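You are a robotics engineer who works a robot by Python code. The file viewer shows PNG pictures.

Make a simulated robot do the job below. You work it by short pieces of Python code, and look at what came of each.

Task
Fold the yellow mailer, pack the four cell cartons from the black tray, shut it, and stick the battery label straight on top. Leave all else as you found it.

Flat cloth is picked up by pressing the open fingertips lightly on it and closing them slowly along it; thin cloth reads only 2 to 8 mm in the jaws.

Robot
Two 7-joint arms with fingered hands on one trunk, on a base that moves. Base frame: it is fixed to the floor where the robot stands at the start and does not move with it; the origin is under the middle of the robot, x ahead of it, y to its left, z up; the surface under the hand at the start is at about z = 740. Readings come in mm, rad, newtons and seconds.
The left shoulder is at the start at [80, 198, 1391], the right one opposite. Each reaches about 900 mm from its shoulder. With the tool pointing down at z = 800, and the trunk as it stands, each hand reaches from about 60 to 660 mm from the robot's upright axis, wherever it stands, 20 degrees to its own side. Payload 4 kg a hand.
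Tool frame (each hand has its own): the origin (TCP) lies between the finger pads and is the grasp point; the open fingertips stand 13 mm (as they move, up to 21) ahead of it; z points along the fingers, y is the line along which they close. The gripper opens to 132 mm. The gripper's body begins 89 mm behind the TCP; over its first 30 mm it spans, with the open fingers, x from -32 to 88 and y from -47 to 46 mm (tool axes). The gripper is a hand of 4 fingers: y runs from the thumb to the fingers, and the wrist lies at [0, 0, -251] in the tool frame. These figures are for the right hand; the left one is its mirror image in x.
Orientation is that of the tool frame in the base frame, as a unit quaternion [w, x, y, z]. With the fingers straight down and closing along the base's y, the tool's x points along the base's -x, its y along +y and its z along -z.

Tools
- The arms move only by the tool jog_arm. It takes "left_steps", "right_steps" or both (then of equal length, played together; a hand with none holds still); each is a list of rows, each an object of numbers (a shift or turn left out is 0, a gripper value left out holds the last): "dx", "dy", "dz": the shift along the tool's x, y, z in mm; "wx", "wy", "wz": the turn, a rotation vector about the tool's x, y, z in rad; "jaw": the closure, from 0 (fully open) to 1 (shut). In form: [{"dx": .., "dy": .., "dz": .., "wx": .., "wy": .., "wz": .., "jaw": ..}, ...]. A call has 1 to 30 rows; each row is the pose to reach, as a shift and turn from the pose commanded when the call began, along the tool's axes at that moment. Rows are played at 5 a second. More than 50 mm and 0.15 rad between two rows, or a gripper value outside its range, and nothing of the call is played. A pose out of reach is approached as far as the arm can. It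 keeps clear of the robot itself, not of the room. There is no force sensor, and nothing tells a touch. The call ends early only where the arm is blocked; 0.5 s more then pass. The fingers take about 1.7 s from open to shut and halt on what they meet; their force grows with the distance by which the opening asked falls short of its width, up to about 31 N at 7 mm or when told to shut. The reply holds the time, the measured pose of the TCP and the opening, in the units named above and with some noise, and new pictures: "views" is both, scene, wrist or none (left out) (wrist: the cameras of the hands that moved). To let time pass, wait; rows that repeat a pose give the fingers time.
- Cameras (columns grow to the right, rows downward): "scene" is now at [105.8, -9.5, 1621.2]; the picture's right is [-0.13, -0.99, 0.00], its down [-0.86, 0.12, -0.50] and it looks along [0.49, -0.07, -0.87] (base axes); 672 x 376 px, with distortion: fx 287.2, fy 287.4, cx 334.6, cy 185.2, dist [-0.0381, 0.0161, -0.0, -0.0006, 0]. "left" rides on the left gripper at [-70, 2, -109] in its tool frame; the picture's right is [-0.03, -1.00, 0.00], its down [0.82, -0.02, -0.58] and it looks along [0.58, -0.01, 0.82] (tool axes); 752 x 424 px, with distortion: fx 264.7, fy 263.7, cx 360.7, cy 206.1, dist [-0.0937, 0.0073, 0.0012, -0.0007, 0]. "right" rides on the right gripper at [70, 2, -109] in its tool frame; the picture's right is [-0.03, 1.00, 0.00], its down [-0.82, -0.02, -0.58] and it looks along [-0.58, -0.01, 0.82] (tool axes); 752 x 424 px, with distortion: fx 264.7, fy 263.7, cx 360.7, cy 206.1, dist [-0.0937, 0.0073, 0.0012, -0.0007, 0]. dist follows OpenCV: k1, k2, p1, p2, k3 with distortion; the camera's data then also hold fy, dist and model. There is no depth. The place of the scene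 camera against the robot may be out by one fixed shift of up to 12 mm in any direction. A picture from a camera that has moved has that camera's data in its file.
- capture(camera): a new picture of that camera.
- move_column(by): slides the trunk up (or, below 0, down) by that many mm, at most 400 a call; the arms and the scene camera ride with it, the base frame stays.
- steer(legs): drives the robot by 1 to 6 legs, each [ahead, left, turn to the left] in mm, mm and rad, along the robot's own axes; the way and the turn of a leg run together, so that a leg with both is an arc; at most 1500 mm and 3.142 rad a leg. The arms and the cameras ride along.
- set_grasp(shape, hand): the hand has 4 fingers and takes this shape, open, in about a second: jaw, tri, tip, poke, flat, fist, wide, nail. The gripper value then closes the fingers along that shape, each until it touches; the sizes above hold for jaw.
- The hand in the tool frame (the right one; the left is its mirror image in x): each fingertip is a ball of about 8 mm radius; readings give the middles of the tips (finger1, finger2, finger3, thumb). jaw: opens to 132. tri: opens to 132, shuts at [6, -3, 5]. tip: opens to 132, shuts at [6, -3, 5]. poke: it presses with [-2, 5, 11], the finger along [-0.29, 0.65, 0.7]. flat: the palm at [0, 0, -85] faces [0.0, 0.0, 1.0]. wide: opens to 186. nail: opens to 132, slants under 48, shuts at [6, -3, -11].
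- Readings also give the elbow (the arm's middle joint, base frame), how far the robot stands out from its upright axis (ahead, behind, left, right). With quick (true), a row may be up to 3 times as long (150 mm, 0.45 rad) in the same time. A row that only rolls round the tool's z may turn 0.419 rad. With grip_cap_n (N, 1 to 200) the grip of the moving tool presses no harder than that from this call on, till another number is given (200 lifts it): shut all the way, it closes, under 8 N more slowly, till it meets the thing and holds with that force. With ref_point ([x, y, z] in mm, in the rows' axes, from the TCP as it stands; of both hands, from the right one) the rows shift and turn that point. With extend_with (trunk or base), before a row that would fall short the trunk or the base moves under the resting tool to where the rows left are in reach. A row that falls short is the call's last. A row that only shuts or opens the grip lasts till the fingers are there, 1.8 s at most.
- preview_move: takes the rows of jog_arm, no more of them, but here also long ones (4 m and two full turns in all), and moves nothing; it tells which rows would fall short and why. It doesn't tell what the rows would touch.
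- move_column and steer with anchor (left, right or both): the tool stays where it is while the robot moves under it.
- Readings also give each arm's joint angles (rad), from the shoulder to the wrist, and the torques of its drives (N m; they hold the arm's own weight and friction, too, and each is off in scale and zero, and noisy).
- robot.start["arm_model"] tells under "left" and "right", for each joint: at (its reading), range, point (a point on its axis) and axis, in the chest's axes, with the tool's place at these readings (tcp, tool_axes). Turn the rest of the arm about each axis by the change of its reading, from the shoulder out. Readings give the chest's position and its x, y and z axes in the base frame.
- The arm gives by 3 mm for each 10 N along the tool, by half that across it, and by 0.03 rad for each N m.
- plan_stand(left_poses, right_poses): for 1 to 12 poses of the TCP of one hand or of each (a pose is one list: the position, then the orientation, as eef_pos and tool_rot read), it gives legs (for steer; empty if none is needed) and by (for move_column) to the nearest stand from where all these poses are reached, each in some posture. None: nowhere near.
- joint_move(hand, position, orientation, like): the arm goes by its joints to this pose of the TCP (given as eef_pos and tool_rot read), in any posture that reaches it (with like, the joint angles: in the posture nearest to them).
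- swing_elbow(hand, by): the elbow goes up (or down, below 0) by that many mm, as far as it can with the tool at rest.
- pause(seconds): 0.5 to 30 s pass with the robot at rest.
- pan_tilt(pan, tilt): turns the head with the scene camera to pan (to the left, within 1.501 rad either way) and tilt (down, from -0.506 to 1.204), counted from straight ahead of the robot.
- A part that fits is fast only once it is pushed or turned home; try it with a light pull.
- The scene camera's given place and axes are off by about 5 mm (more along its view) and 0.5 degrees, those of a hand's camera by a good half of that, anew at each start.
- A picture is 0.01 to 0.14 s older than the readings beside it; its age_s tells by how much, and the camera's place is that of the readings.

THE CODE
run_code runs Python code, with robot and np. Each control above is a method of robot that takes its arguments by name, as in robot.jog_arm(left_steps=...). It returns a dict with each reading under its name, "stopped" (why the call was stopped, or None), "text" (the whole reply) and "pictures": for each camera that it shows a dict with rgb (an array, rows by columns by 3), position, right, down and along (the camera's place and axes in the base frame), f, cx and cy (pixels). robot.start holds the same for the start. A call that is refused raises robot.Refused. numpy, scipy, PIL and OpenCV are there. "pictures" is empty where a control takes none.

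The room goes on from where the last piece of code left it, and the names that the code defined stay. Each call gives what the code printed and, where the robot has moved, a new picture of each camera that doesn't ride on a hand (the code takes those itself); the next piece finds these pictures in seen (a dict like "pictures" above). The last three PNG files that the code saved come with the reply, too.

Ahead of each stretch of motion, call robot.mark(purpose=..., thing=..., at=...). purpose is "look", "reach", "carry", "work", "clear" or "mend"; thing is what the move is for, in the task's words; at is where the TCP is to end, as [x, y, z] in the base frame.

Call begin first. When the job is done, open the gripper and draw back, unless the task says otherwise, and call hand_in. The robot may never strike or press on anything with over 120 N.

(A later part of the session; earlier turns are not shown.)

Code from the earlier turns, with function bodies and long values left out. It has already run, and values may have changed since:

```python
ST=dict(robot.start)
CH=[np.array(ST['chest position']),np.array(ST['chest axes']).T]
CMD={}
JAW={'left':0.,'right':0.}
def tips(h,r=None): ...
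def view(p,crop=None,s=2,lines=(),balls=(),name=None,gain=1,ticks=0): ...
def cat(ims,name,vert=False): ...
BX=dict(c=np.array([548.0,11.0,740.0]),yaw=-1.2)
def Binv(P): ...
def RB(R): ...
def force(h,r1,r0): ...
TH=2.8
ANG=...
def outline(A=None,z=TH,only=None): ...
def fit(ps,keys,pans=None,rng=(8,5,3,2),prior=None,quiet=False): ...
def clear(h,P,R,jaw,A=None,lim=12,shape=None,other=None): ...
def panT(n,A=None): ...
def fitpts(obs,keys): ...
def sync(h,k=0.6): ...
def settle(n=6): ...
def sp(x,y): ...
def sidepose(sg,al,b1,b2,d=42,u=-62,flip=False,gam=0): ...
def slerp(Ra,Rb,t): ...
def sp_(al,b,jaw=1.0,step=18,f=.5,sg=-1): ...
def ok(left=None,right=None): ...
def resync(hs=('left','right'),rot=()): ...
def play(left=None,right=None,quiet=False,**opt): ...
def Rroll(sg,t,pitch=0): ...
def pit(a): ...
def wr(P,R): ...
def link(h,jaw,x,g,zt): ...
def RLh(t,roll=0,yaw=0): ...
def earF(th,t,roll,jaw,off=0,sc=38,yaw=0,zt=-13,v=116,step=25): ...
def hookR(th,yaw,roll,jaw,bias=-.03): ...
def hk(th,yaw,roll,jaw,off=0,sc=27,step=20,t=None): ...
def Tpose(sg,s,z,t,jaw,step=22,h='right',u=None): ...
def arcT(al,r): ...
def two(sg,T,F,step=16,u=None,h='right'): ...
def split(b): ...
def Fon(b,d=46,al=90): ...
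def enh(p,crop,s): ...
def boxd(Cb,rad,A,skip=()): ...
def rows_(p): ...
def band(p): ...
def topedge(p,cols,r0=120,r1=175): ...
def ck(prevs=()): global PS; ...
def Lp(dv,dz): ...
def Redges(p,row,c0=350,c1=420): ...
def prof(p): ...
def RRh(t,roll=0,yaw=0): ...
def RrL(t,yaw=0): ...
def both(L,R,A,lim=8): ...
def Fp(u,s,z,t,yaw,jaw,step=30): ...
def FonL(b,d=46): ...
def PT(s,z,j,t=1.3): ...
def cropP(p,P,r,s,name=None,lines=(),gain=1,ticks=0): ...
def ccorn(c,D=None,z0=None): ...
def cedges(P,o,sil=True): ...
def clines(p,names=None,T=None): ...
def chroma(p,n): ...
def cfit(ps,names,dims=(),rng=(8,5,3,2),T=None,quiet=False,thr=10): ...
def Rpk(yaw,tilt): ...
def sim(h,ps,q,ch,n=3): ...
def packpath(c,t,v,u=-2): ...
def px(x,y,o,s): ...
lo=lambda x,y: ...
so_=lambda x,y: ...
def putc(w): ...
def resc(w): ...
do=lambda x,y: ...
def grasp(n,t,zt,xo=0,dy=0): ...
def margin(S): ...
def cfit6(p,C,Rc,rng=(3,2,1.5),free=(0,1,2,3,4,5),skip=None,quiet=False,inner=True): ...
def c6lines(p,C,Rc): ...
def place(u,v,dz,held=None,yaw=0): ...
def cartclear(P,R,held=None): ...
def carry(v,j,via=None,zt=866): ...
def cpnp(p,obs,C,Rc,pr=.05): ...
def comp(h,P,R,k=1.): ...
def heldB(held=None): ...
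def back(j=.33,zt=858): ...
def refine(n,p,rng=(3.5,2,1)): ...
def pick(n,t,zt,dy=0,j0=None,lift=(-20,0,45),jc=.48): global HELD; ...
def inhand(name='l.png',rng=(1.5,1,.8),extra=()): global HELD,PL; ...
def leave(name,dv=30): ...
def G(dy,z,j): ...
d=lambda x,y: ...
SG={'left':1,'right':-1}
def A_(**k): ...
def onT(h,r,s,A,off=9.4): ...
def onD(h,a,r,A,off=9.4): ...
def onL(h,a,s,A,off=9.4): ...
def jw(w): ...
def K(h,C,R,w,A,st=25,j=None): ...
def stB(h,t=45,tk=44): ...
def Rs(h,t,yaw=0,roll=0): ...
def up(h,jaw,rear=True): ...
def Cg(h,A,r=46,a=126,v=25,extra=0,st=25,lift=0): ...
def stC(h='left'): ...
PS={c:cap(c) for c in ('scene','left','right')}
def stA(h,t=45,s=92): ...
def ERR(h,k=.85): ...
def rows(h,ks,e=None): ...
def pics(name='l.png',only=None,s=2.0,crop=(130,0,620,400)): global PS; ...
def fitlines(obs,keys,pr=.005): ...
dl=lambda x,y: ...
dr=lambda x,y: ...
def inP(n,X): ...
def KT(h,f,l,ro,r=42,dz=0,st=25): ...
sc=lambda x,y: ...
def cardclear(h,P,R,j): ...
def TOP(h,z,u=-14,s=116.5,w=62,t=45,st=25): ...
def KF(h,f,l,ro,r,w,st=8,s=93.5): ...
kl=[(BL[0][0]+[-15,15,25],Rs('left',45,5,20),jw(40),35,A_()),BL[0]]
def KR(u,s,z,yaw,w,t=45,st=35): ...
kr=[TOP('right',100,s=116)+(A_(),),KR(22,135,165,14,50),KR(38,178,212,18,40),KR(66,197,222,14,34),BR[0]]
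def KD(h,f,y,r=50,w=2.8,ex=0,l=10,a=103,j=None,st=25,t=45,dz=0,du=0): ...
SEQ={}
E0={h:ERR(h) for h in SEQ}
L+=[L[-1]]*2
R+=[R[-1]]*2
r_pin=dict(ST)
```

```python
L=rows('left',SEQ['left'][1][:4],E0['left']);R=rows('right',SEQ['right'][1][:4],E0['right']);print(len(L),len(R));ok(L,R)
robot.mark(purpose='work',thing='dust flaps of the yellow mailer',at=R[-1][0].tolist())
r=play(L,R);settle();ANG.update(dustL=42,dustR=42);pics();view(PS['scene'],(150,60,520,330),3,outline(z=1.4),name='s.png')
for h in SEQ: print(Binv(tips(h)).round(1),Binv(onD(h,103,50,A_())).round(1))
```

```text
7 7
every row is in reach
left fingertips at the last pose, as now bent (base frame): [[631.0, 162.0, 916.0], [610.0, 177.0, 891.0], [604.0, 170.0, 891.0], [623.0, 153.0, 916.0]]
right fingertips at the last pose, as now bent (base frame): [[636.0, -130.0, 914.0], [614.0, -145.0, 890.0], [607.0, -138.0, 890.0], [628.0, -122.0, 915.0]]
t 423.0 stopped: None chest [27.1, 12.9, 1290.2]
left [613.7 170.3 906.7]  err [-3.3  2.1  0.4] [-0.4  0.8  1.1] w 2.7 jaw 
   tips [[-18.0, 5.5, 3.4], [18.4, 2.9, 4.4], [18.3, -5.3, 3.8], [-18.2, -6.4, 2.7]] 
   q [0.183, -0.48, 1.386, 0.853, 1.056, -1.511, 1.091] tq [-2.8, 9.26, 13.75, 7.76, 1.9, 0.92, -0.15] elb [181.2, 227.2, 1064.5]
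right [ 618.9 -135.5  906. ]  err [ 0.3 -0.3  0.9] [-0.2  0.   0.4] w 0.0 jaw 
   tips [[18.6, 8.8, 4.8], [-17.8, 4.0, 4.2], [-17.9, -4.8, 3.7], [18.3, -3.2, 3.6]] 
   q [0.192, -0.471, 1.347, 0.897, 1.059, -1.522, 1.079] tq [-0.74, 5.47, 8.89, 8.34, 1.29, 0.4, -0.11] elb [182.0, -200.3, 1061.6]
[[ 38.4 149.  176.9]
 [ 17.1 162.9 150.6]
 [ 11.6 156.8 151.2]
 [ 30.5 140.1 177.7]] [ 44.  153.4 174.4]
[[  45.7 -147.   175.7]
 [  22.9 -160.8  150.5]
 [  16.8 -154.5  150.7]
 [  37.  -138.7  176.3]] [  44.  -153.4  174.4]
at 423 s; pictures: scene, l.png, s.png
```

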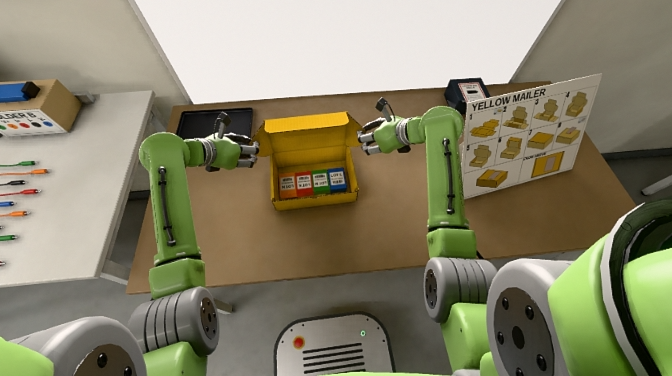

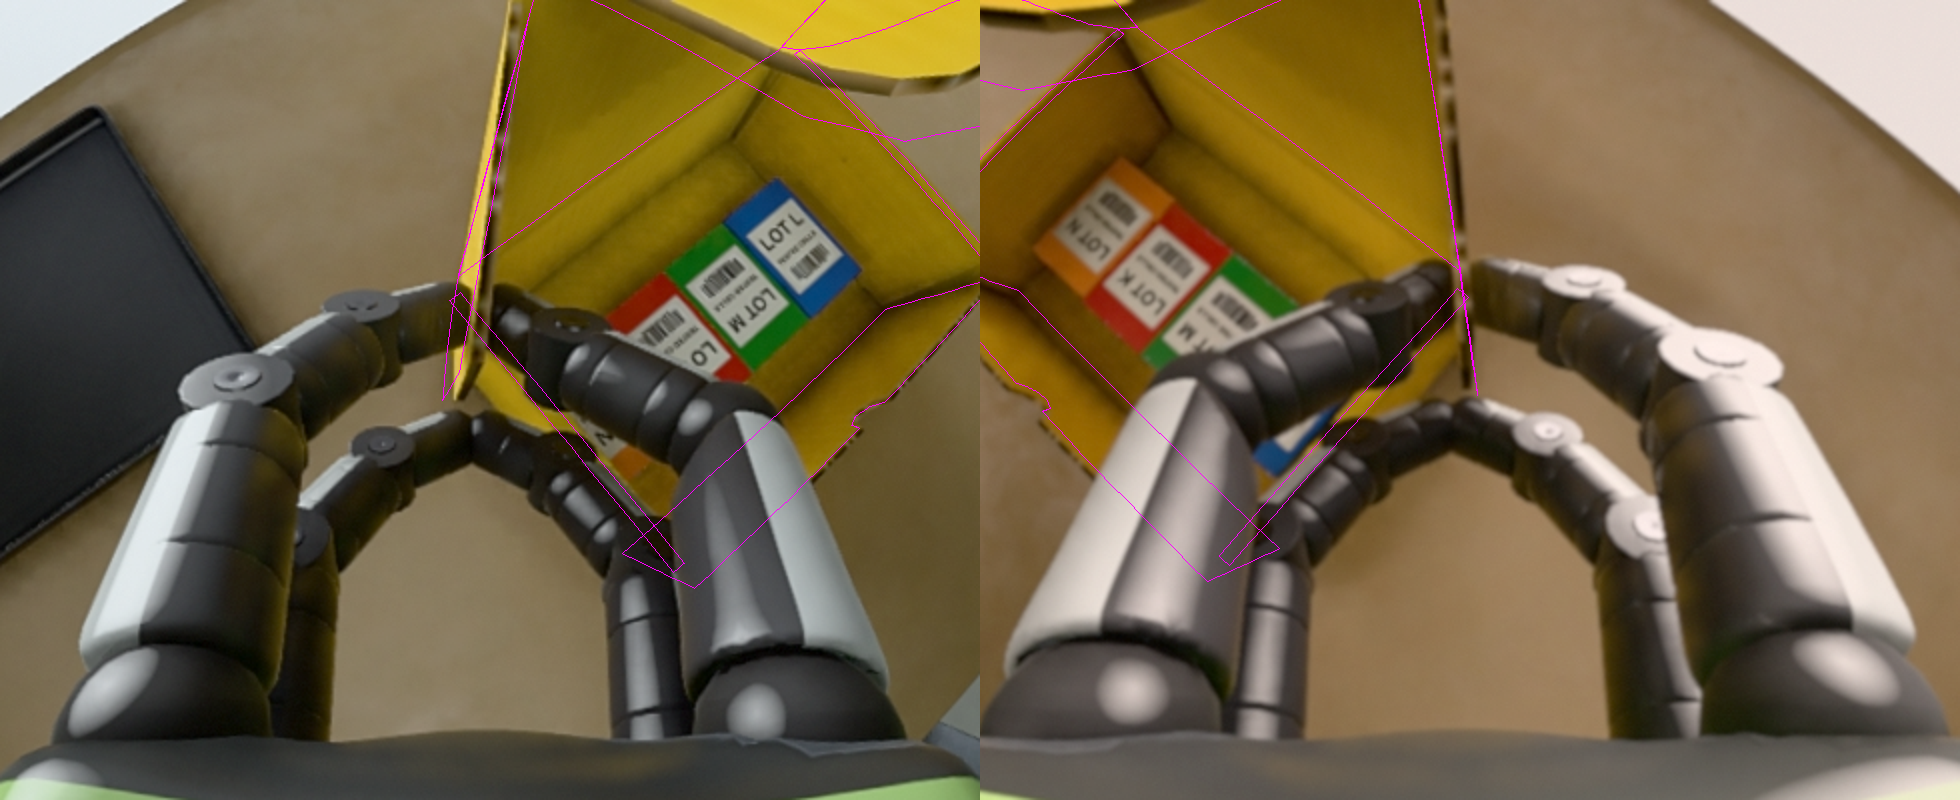

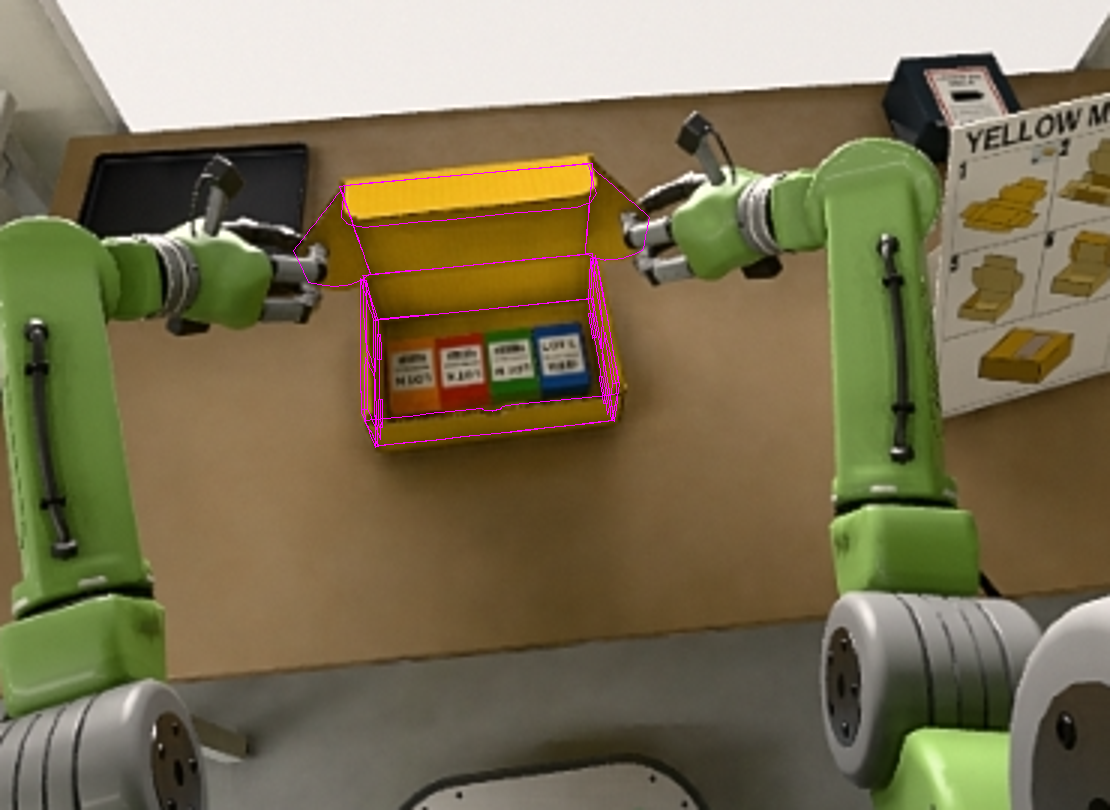

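```python
BX0=dict(BX);ANG.update(lid=7,dustL=49,dustR=49)
fit([PS['scene'],PS['left'],PS['right']],['x','y','yaw','lid','tuck'],pans=['front','tuck','lid'],rng=(8,5,3,2))
print(BX,ANG['lid'],ANG['tuck'])
cat([view(PS[h],(130,0,620,400),2,outline(z=1.4,only=['tuck','lid','dustL','dustR','front','spL','spR','base']),gain=1.3) for h in ('left','right')],'l.png');view(PS['scene'],(230,90,410,230),6,outline(z=1.4),name='s.png')
for h in SEQ: print(force(h,ST,r_pin).round(1))
```

```text
{'x': np.float64(587.7), 'y': np.float64(12.8), 'yaw': np.float64(1.3), 'lid': np.float64(6.1), 'tuck': np.float64(68.2)} n 184 med 0.38
{'c': array([587.663,  12.778, 740.   ]), 'yaw': np.float64(1.328761793630627)} 6.071166837408074 68.2163318317061
[ 9.7  6.3 -1.3]
[ 4.1 -5.7  1.3]
at 423 s; pictures: l.png, s.png
```

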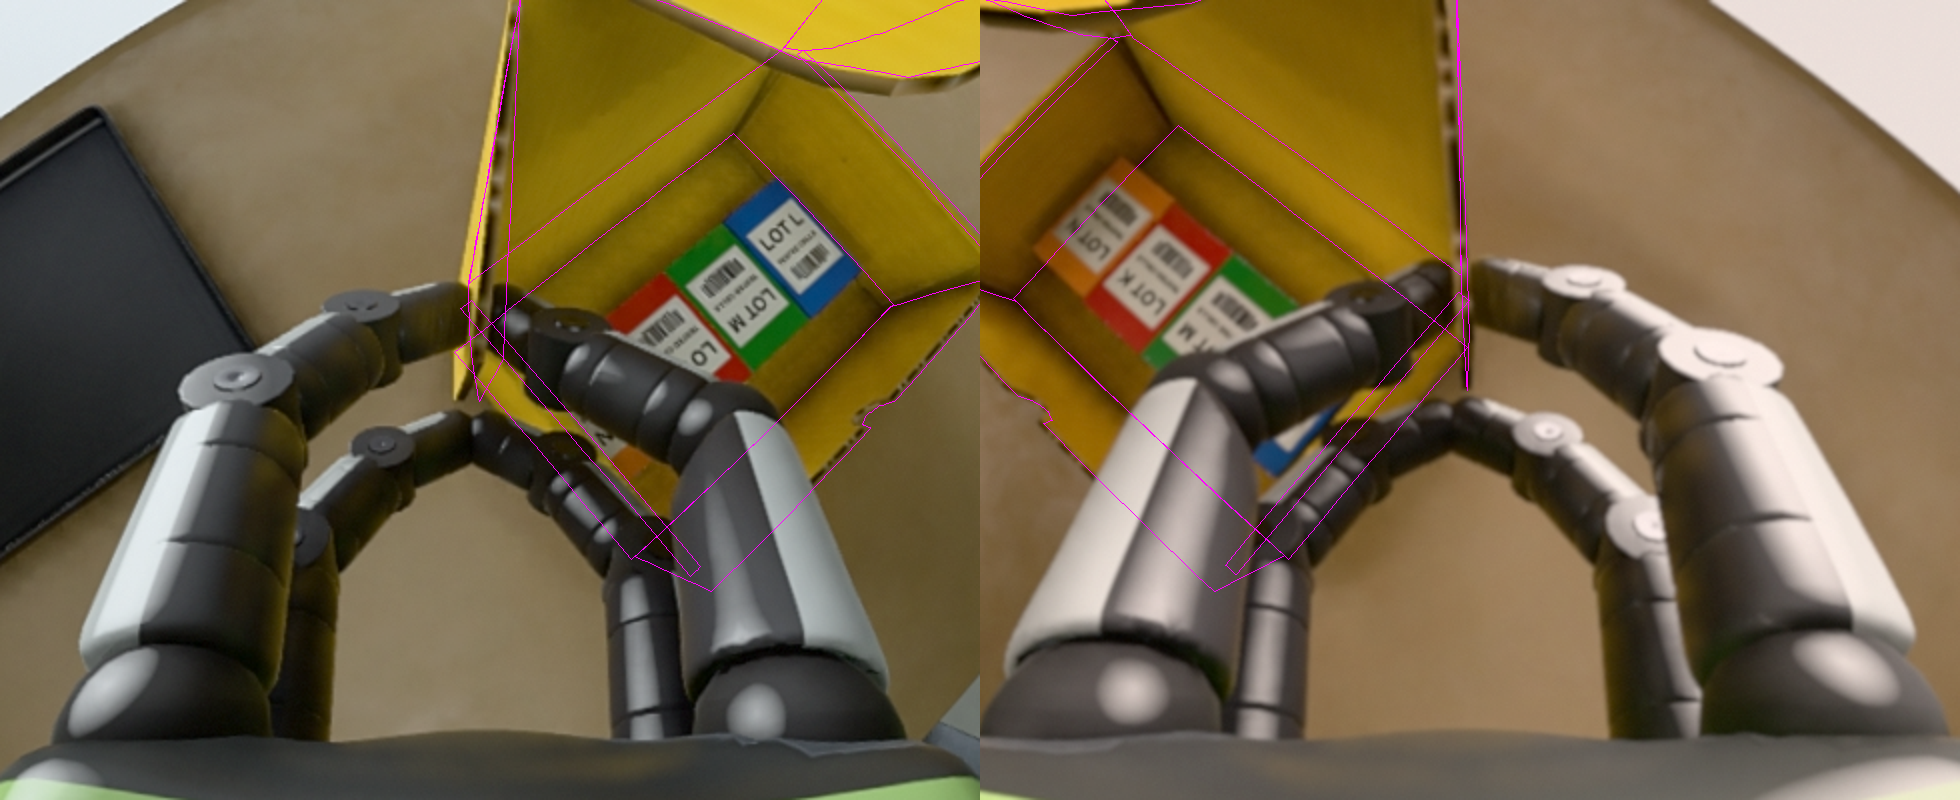

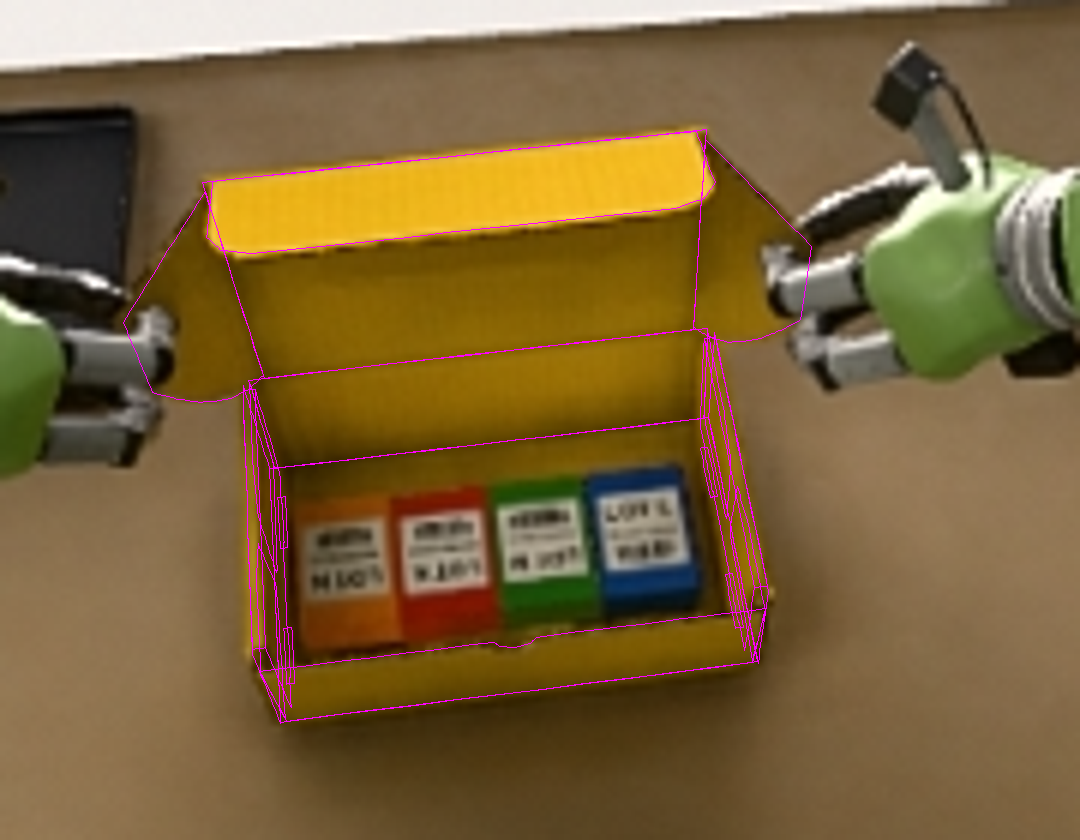

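```python
def flapst(h,C):
    Rn,t=panT('lid');p=(Binv(C)-t)@Rn;a=p[0]-149.5;s=abs(p[1])-110;n=p[2]-TH/2
    return round(a,1),round(np.hypot(s,n),1),round(np.degrees(np.arctan2(n,s)),1)
for h in SEQ:
    T=tips(h);print(h,flapst(h,(T[0]+T[3])/2),'rear',flapst(h,T[0]),'cmd',flapst(h,CMD[h][0]+CMD[h][1]@up(h,1.)),ERR(h,1).round(1))
for h in SEQ:
    s2=[KD(h,57,55,ex=3,l=8),KD(h,68,57,ex=3,l=9)]
    s3=[KD(h,70,50,49,20,ex=3),KD(h,73,38,47,40,ex=3),KD(h,80,24,45,48,ex=3),KD(h,89,12,43,46,ex=3),KD(h,97,5,42,44,ex=3)]
    SEQ[h]=(s2,s3)
    print(h,[ (k[0]-CMD[h][0]).round(1) for k in s2])
```

```text
left (np.float64(103.9), np.float64(51.9), np.float64(44.9)) rear (np.float64(103.4), np.float64(52.5), np.float64(38.4)) cmd (np.float64(101.8), np.float64(48.1), np.float64(34.3)) [-3.3  2.1  0.4]
right (np.float64(102.7), np.float64(47.0), np.float64(49.2)) rear (np.float64(102.2), np.float64(47.0), np.float64(41.9)) cmd (np.float64(100.8), np.float64(47.3), np.float64(43.3)) [ 0.3 -0.3  0.9]
left [array([-14.2, -11.3,  -0.5]), array([-21.8, -19.8,  -1.9])]
right [array([-9.1,  4.7,  0.6]), array([-17.1,  12.9,  -0.7])]
at 423 s; pictures: none, as the robot has not moved
```

```python
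E1={'left':np.array([-2.,0.,0.]),'right':np.array([0.,1.,0.5])}
for h in SEQ:
    rr=51 if h=='left' else 48
    s2=[KD(h,57,55,rr,ex=3,l=8),KD(h,68,57,rr,ex=3,l=9)]
    s3=[KD(h,70,50,rr-1,20,ex=3),KD(h,73,38,47,40,ex=3),KD(h,80,24,45,48,ex=3),KD(h,89,12,43,46,ex=3),KD(h,97,5,42,44,ex=3)]
    SEQ[h]=(s2,s3)
L=rows('left',SEQ['left'][0]+SEQ['left'][1][:2],E1['left']);R=rows('right',SEQ['right'][0]+SEQ['right'][1][:2],E1['right']);print(len(L),len(R));ok(L,R)
robot.mark(purpose='work',thing='dust flaps of the yellow mailer',at=R[-1][0].tolist())
r=play(L,R);settle();ANG.update(dustL=73,dustR=73,lid=10);pics();view(PS['scene'],(230,90,410,230),6,outline(z=1.4),name='s.png')
for h in SEQ: print(Binv(tips(h)).round(1),flapst(h,tips(h)[0]))
```

```text
6 6
every row is in reach
left fingertips at the last pose, as now bent (base frame): [[596.0, 129.0, 914.0], [578.0, 147.0, 888.0], [571.0, 141.0, 888.0], [586.0, 122.0, 914.0]]
right fingertips at the last pose, as now bent (base frame): [[603.0, -106.0, 912.0], [584.0, -124.0, 888.0], [576.0, -119.0, 888.0], [594.0, -99.0, 914.0]]
t 425.6 stopped: None chest [27.6, 12.8, 1290.2]
left [582.5 137.9 902.7]  err [-0.6 -0.1 -0.9] [-0.2  0.7  1.1] w 41.2 jaw 
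   tips [[-17.9, 32.2, 4.9], [16.8, 27.4, 4.8], [17.9, -28.9, 5.1], [-17.8, -28.5, 4.3]] 
   q [0.162, -0.548, 1.412, 0.883, 1.157, -1.611, 1.0] tq [-2.58, 6.97, 12.68, 7.66, 1.21, 0.74, -0.13] elb [163.0, 220.6, 1062.9]
right [ 586.3 -112.8  902.7]  err [-0.6  0.8 -0.4] [-0.  -0.1  0.3] w 41.9 jaw 
   tips [[18.0, 33.9, 4.3], [-17.8, 27.5, 5.3], [-18.3, -26.9, 5.1], [17.6, -28.2, 5.2]] 
   q [0.199, -0.496, 1.367, 0.888, 1.21, -1.679, 0.962] tq [0.61, 4.66, 9.25, 8.59, 1.06, 0.49, 0.0] elb [177.3, -200.0, 1060.3]
[[ 33.  133.  171.4]
 [ 13.5 149.  147.2]
 [-30.6 114.  146.8]
 [-14.4  95.1 172.5]] (np.float64(101.2), np.float64(44.2), np.float64(58.6))
[[  32.2 -133.8  172.5]
 [  12.1 -149.3  146.4]
 [ -31.2 -116.5  146.1]
 [ -16.8  -95.5  171.4]] (np.float64(102.3), np.float64(45.2), np.float64(58.3))
at 426 s; pictures: scene, l.png, s.png
```

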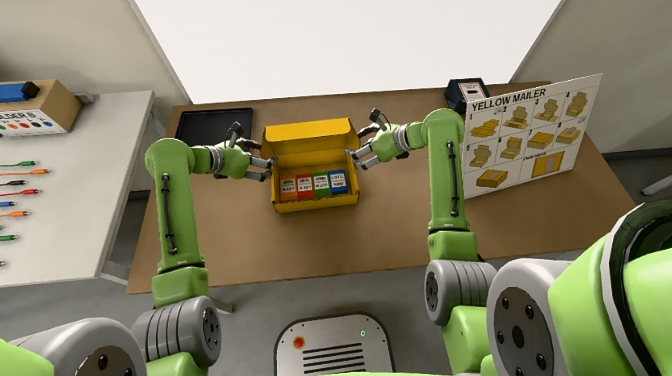

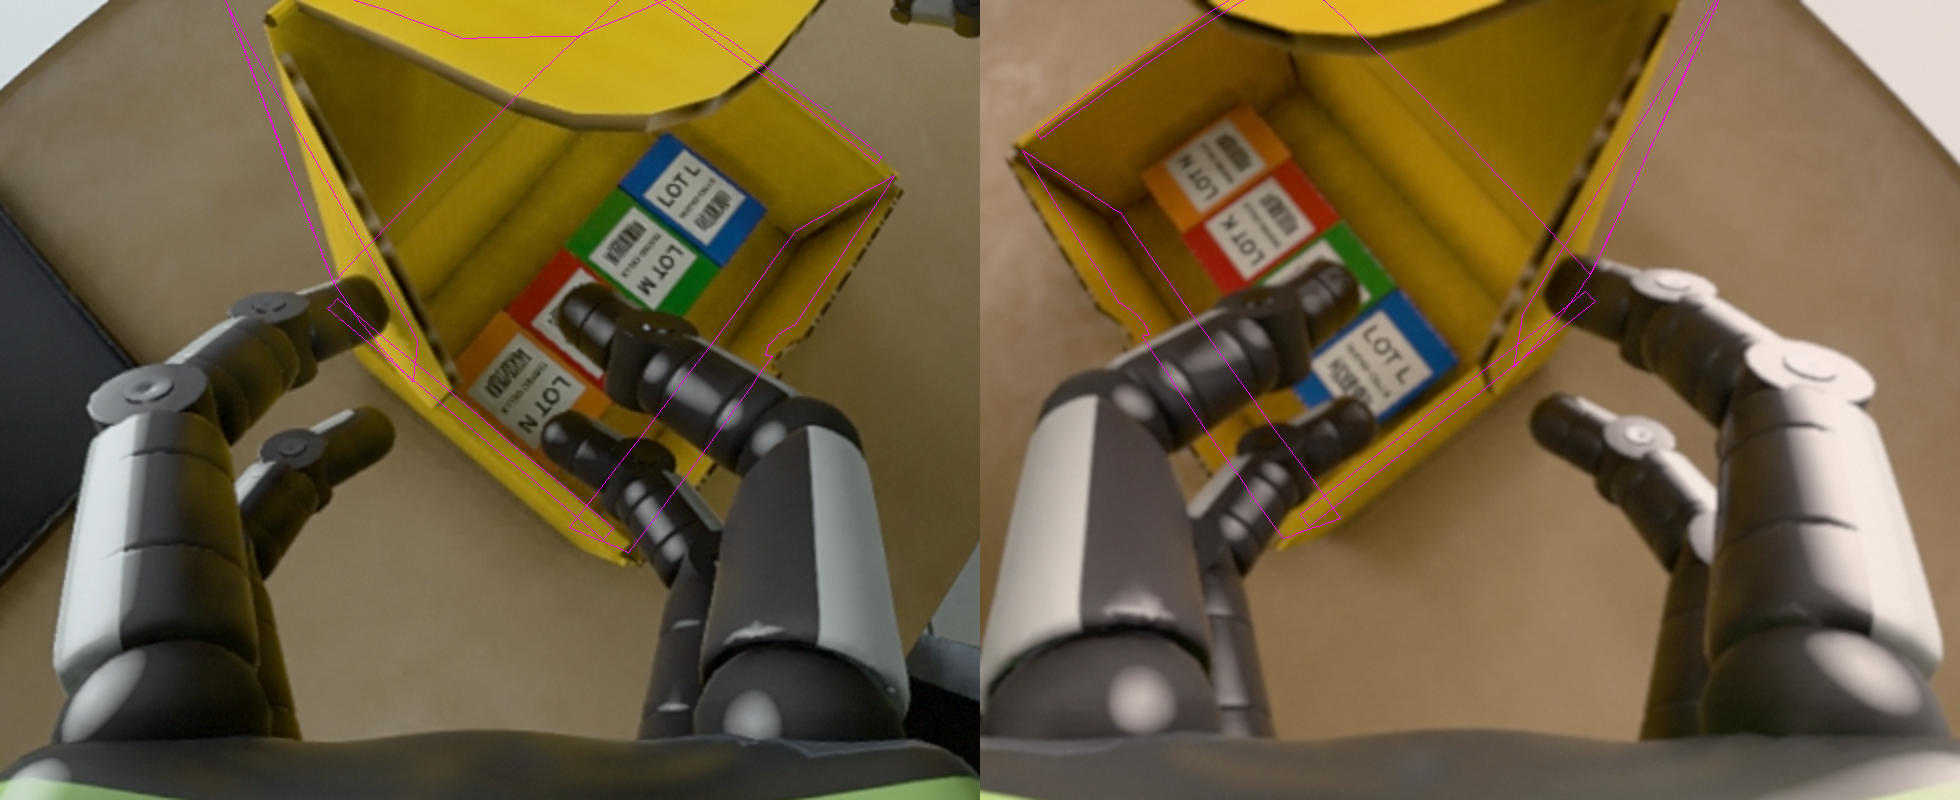

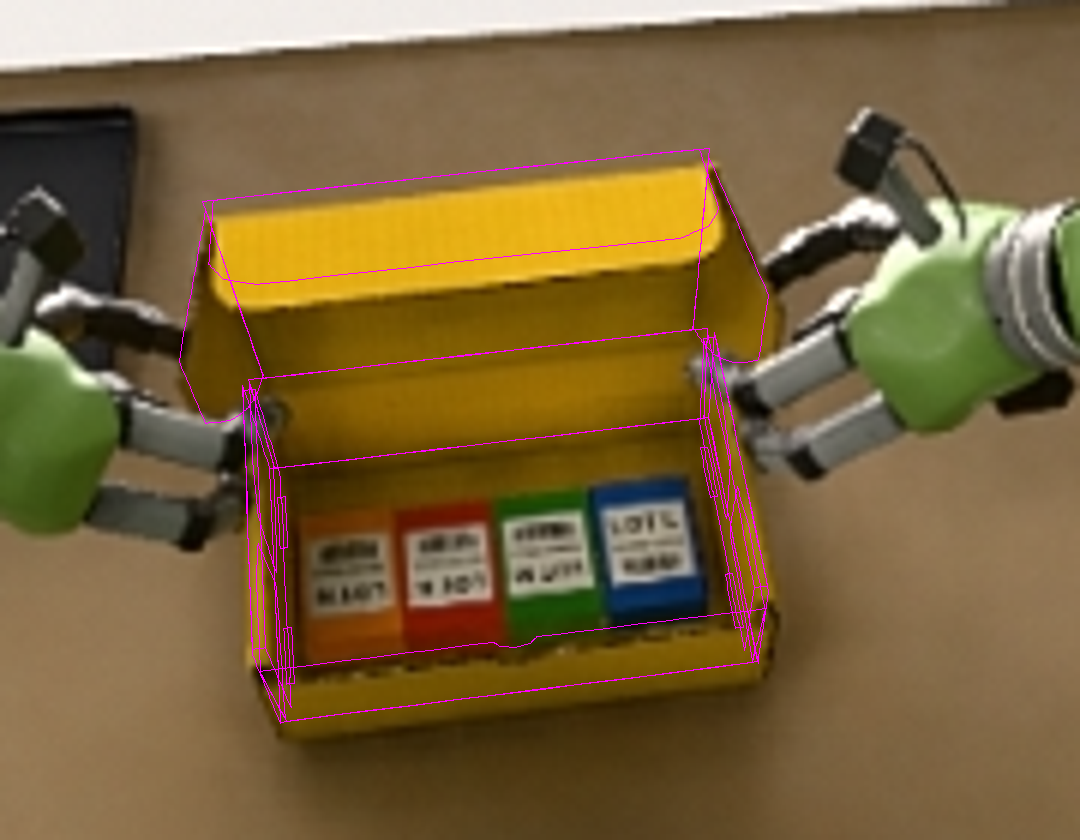

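```python
BX['c']=BX['c']+[-9,-2,0]
fit([PS['scene'],PS['left'],PS['right']],['x','y','yaw','lid'],pans=['front','tuck','lid'],rng=(8,5,3,2))
def flapst2(h,C,off=8.5):
    a,r,f=flapst(h,C);return a,round(np.sqrt(r*r-off*off),1),round(f+np.degrees(np.arcsin(off/r)),1)
for h in SEQ:
    x=flapst2(h,tips(h)[0]);print(h,x);ANG['dustL' if h=='left' else 'dustR']=x[2]
def both():
    cat([view(PS[h],(130,0,620,400),2,outline(z=1.4,only=['tuck','lid','dustL','dustR','front','spL','spR','base']),gain=1.3) for h in ('left','right')],'l.png');view(PS['scene'],(230,100,410,240),6,outline(z=1.4,only=['tuck','lid','dustL','dustR','front','spL','spR','base']),name='s.png')
both()
```

```text
{'x': np.float64(580.2), 'y': np.float64(11.9), 'yaw': np.float64(2.0), 'lid': np.float64(11.2)} n 199 med 0.43
left (np.float64(100.8), np.float64(34.3), np.float64(62.8))
right (np.float64(102.3), np.float64(37.7), np.float64(65.1))
at 426 s; pictures: l.png, s.png
```

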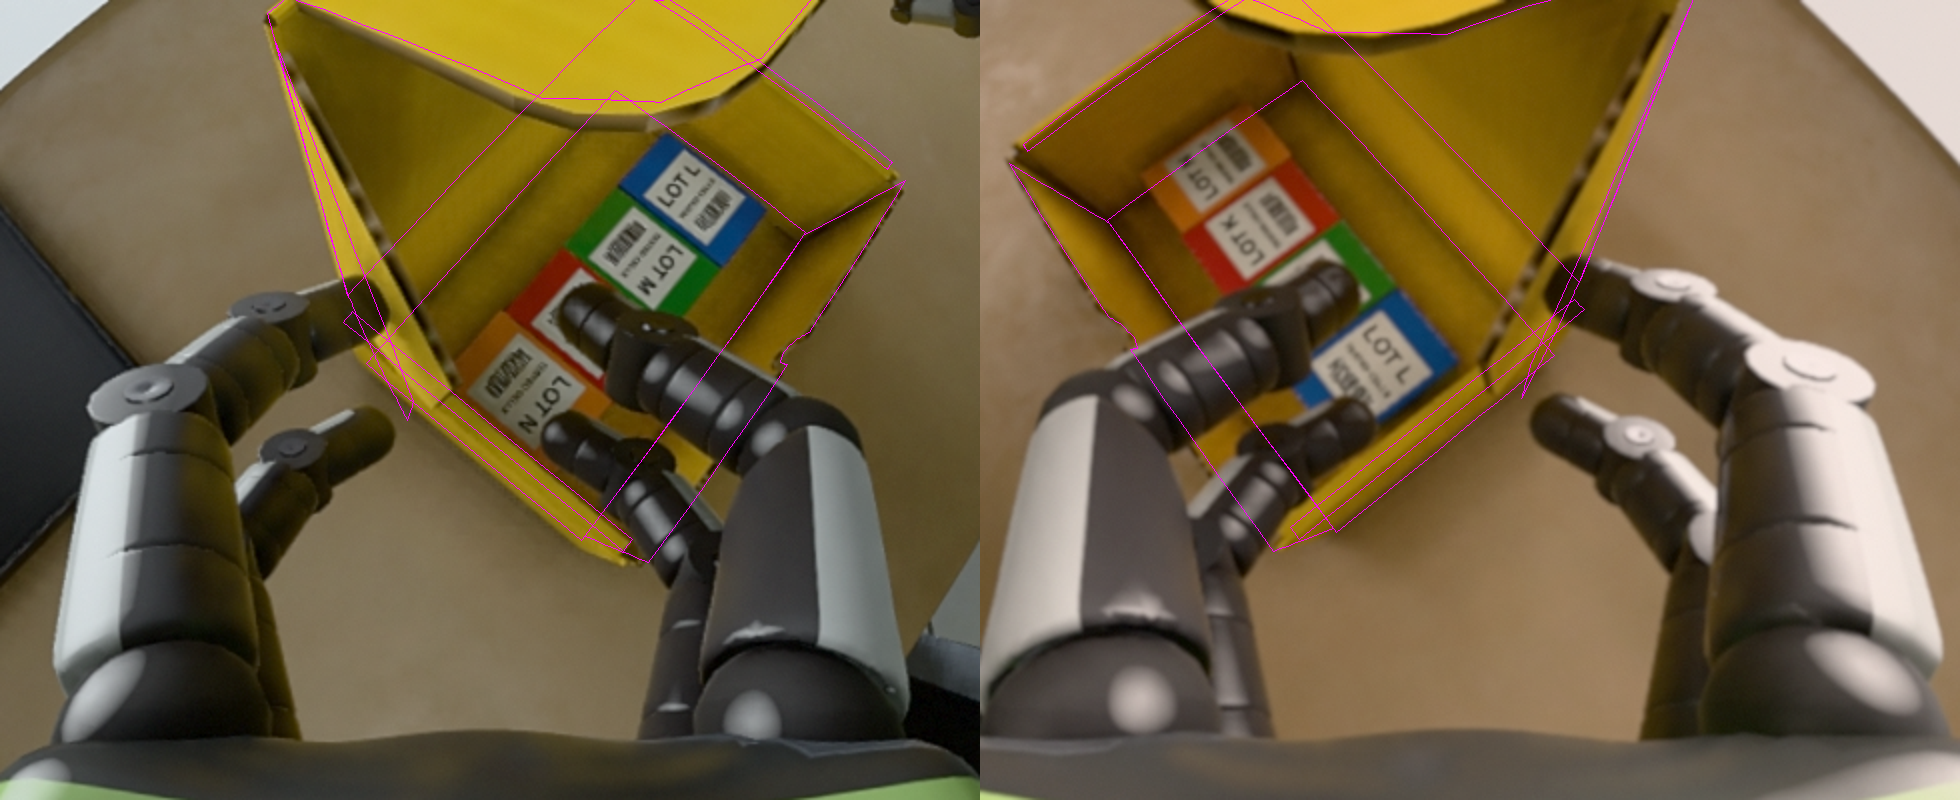

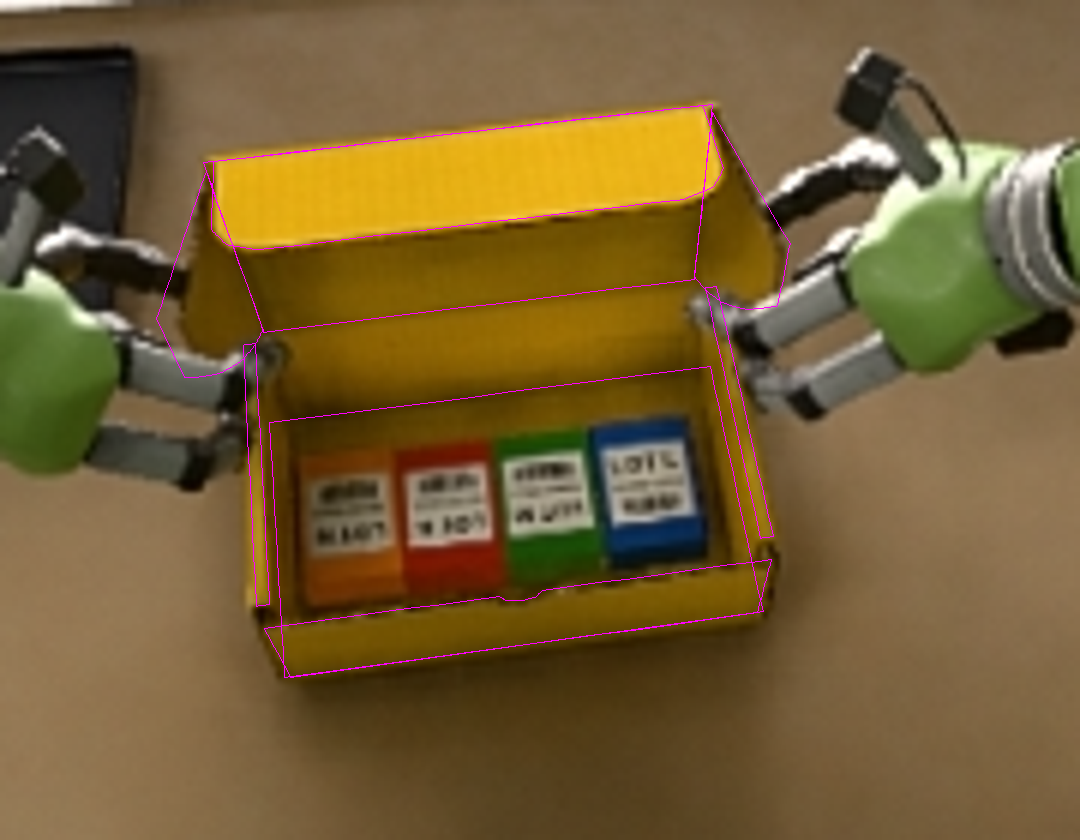

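```python
fitpts([(PS['left'],dl(453,391),('dustL',269,173,1.4)),(PS['right'],dr(1483,367),('dustR',269,-173,1.4))],['dustL','dustR'])
for h in SEQ:
    n='dustL' if h=='left' else 'dustR'
    print(h,inP(n,tips(h)[0]).round(1),'cmd',inP(n,CMD[h][0]+CMD[h][1]@up(h,JAW[h])).round(1))
both()
```

```text
{'dustL': np.float64(70.3), 'dustR': np.float64(74.2)} 12.3
left [250.3 142.9 -11.5] cmd [251.9 144.1  -7.5]
right [ 251.8 -145.8  -12.9] cmd [ 252.1 -148.6   -8.9]
at 426 s; pictures: l.png, s.png
```

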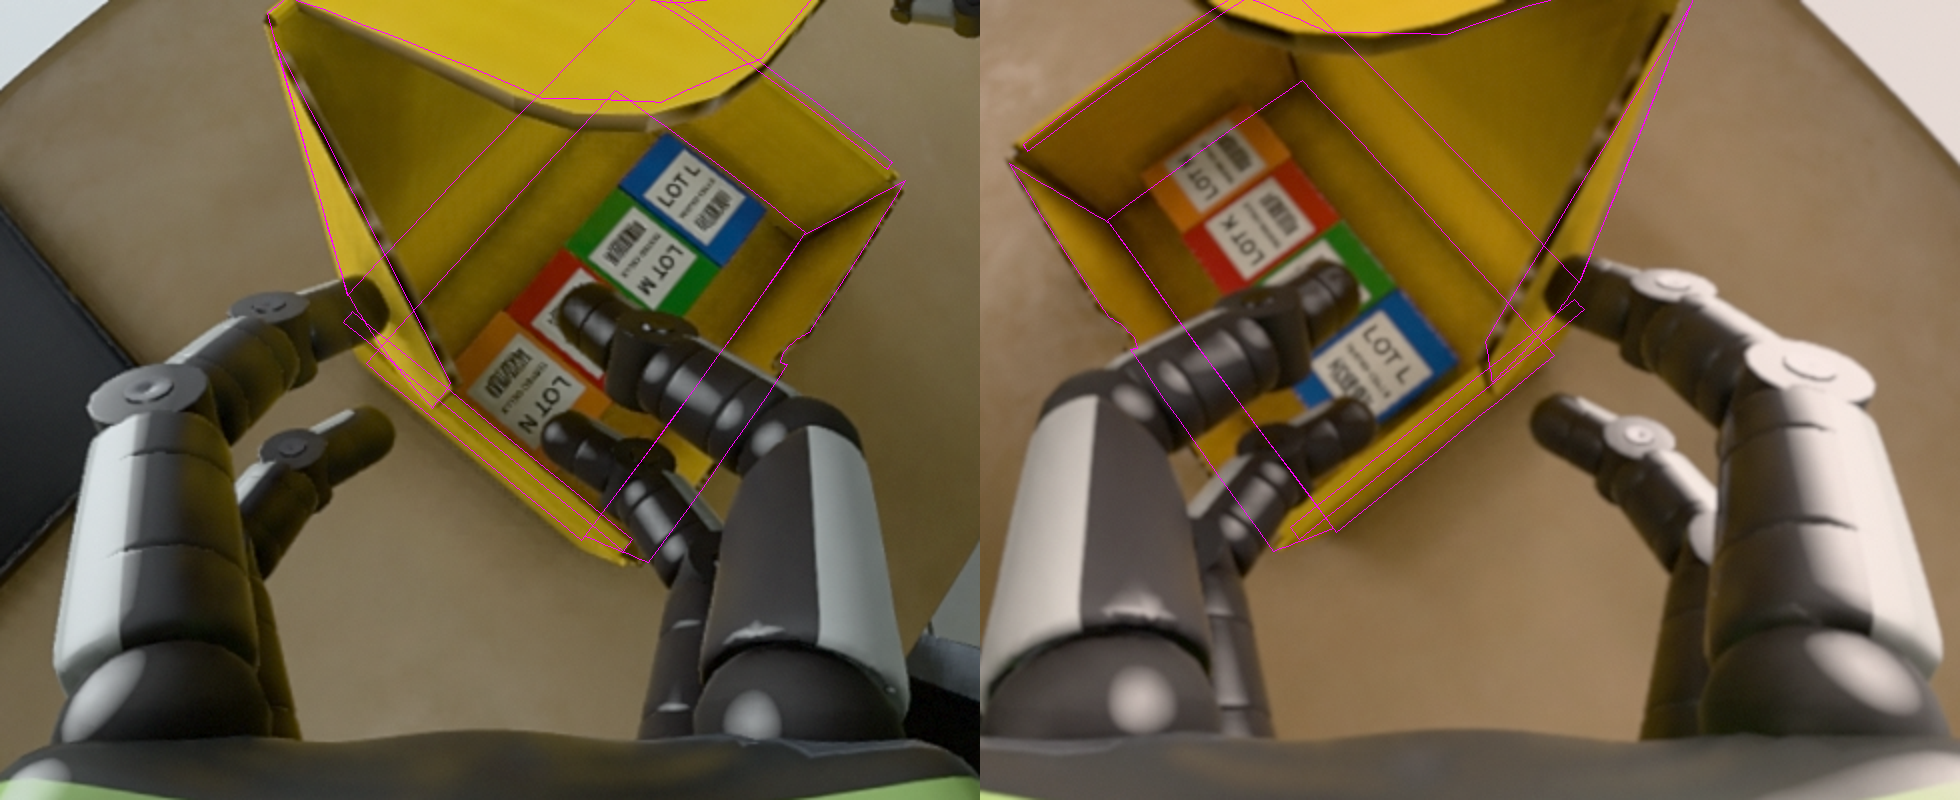

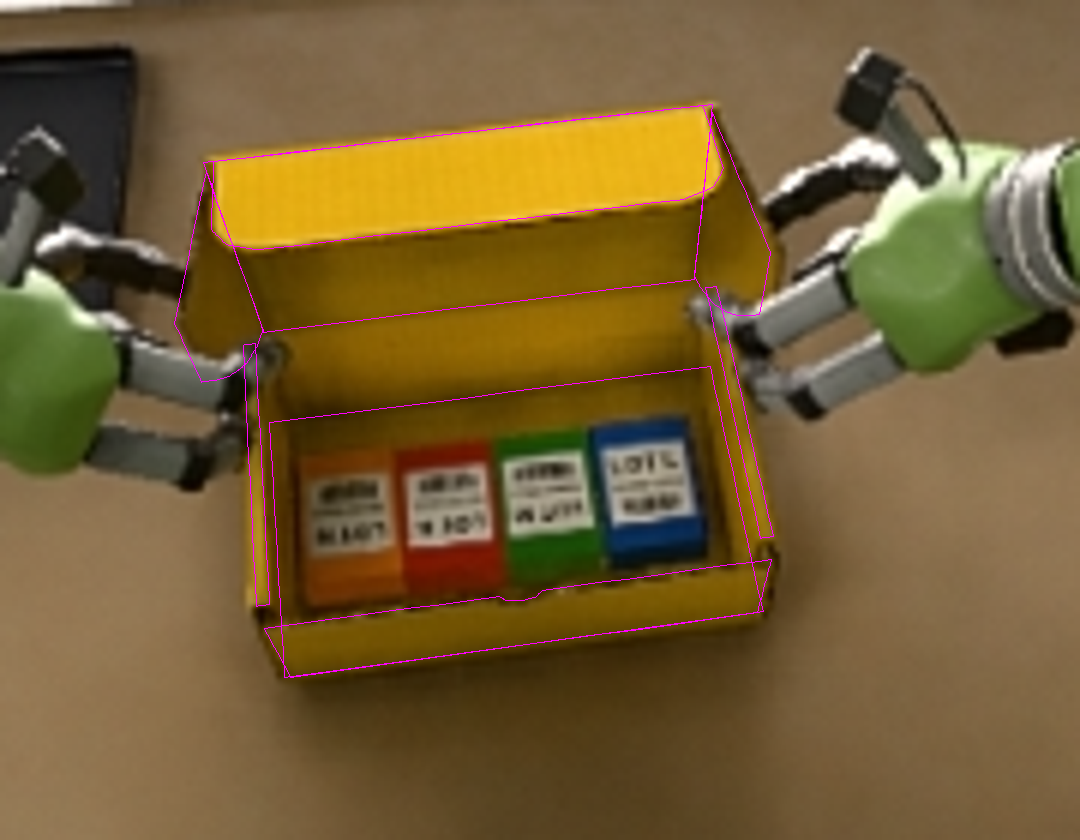

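```python
RRr={'left':35,'right':37}
for h in SEQ:
    rr=RRr[h];SEQ[h]=[KD(h,81,25,rr,48,ex=1,l=12,a=102),KD(h,90,13,rr,46,ex=2,l=13,a=102),KD(h,97,5,rr,44,ex=2,l=15,a=102)]
    for k in SEQ[h]: print(h,(k[0]-CMD[h][0]).round(1),clear(h,*k[:3],k[4],lim=8))
E1={'left':np.array([-.5,0.,-.5]),'right':np.array([-.5,0.,-.5])}
L=rows('left',SEQ['left'],E1['left']);R=rows('right',SEQ['right'],E1['right']);print(len(L),len(R));ok(L,R)
robot.mark(purpose='work',thing='dust flaps of the yellow mailer',at=R[-1][0].tolist())
r=play(L,R);settle();ANG.update(dustL=97,dustR=97,lid=15);pics()
fit([PS['scene'],PS['left'],PS['right']],['x','y','yaw','lid'],pans=['front','tuck','lid'],rng=(8,5,3,2));both()
```

```text
left [-9.1 -1.2 -1.6] ['dustL:F-d(out) -1']
left [-10.7   0.   -2.8] ['dustL:F-d(out) -2']
left [-12.3   0.3  -4.7] ['dustL:F-d(out) -2']
right [-5.9  0.1 -1.4] ['dustR:F+d(out) -1']
right [-7.5 -0.9 -2.6] ['dustR:F+d(out) -2']
right [-9.  -1.1 -4.6] ['dustR:F+d(out) -2']
5 5
every row is in reach
left fingertips at the last pose, as now bent (base frame): [[599.0, 125.0, 908.0], [596.0, 151.0, 883.0], [541.0, 143.0, 884.0], [545.0, 118.0, 909.0]]
right fingertips at the last pose, as now bent (base frame): [[608.0, -99.0, 907.0], [606.0, -125.0, 883.0], [551.0, -123.0, 883.0], [551.0, -97.0, 908.0]]
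t 427.8 stopped: None chest [28.2, 10.7, 1290.5]
left [570.9 138.3 898.8]  err [-0.4  0.  -0.5] [-0.1  0.5  1.1] w 44.2 jaw 
   tips [[-17.8, 27.6, 4.7], [18.7, 29.9, 4.6], [18.0, -30.4, 5.6], [-17.5, -29.8, 5.1]] 
   q [0.222, -0.124, 1.272, 0.511, 1.513, -2.11, 0.726] tq [-2.26, 10.78, 13.37, 6.55, 1.39, 0.71, -0.06] elb [245.4, 244.4, 1086.7]
right [ 579.8 -116.4  899.2]  err [ 1.4 -1.7  0.3] [-0.1  0.2  0.3] w 43.8 jaw 
   tips [[18.0, 29.4, 5.1], [-17.5, 30.2, 4.8], [-18.3, -30.2, 5.1], [17.5, -30.3, 5.2]] 
   q [0.243, -0.014, 1.197, 0.466, 1.557, -2.192, 0.698] tq [-0.27, 7.44, 9.0, 7.62, 1.06, 0.35, -0.05] elb [266.2, -222.0, 1092.9]
{'x': np.float64(569.3), 'y': np.float64(12.5), 'yaw': np.float64(1.8), 'lid': np.float64(14.0)} n 203 med 0.41
at 428 s; pictures: scene, l.png, s.png
```

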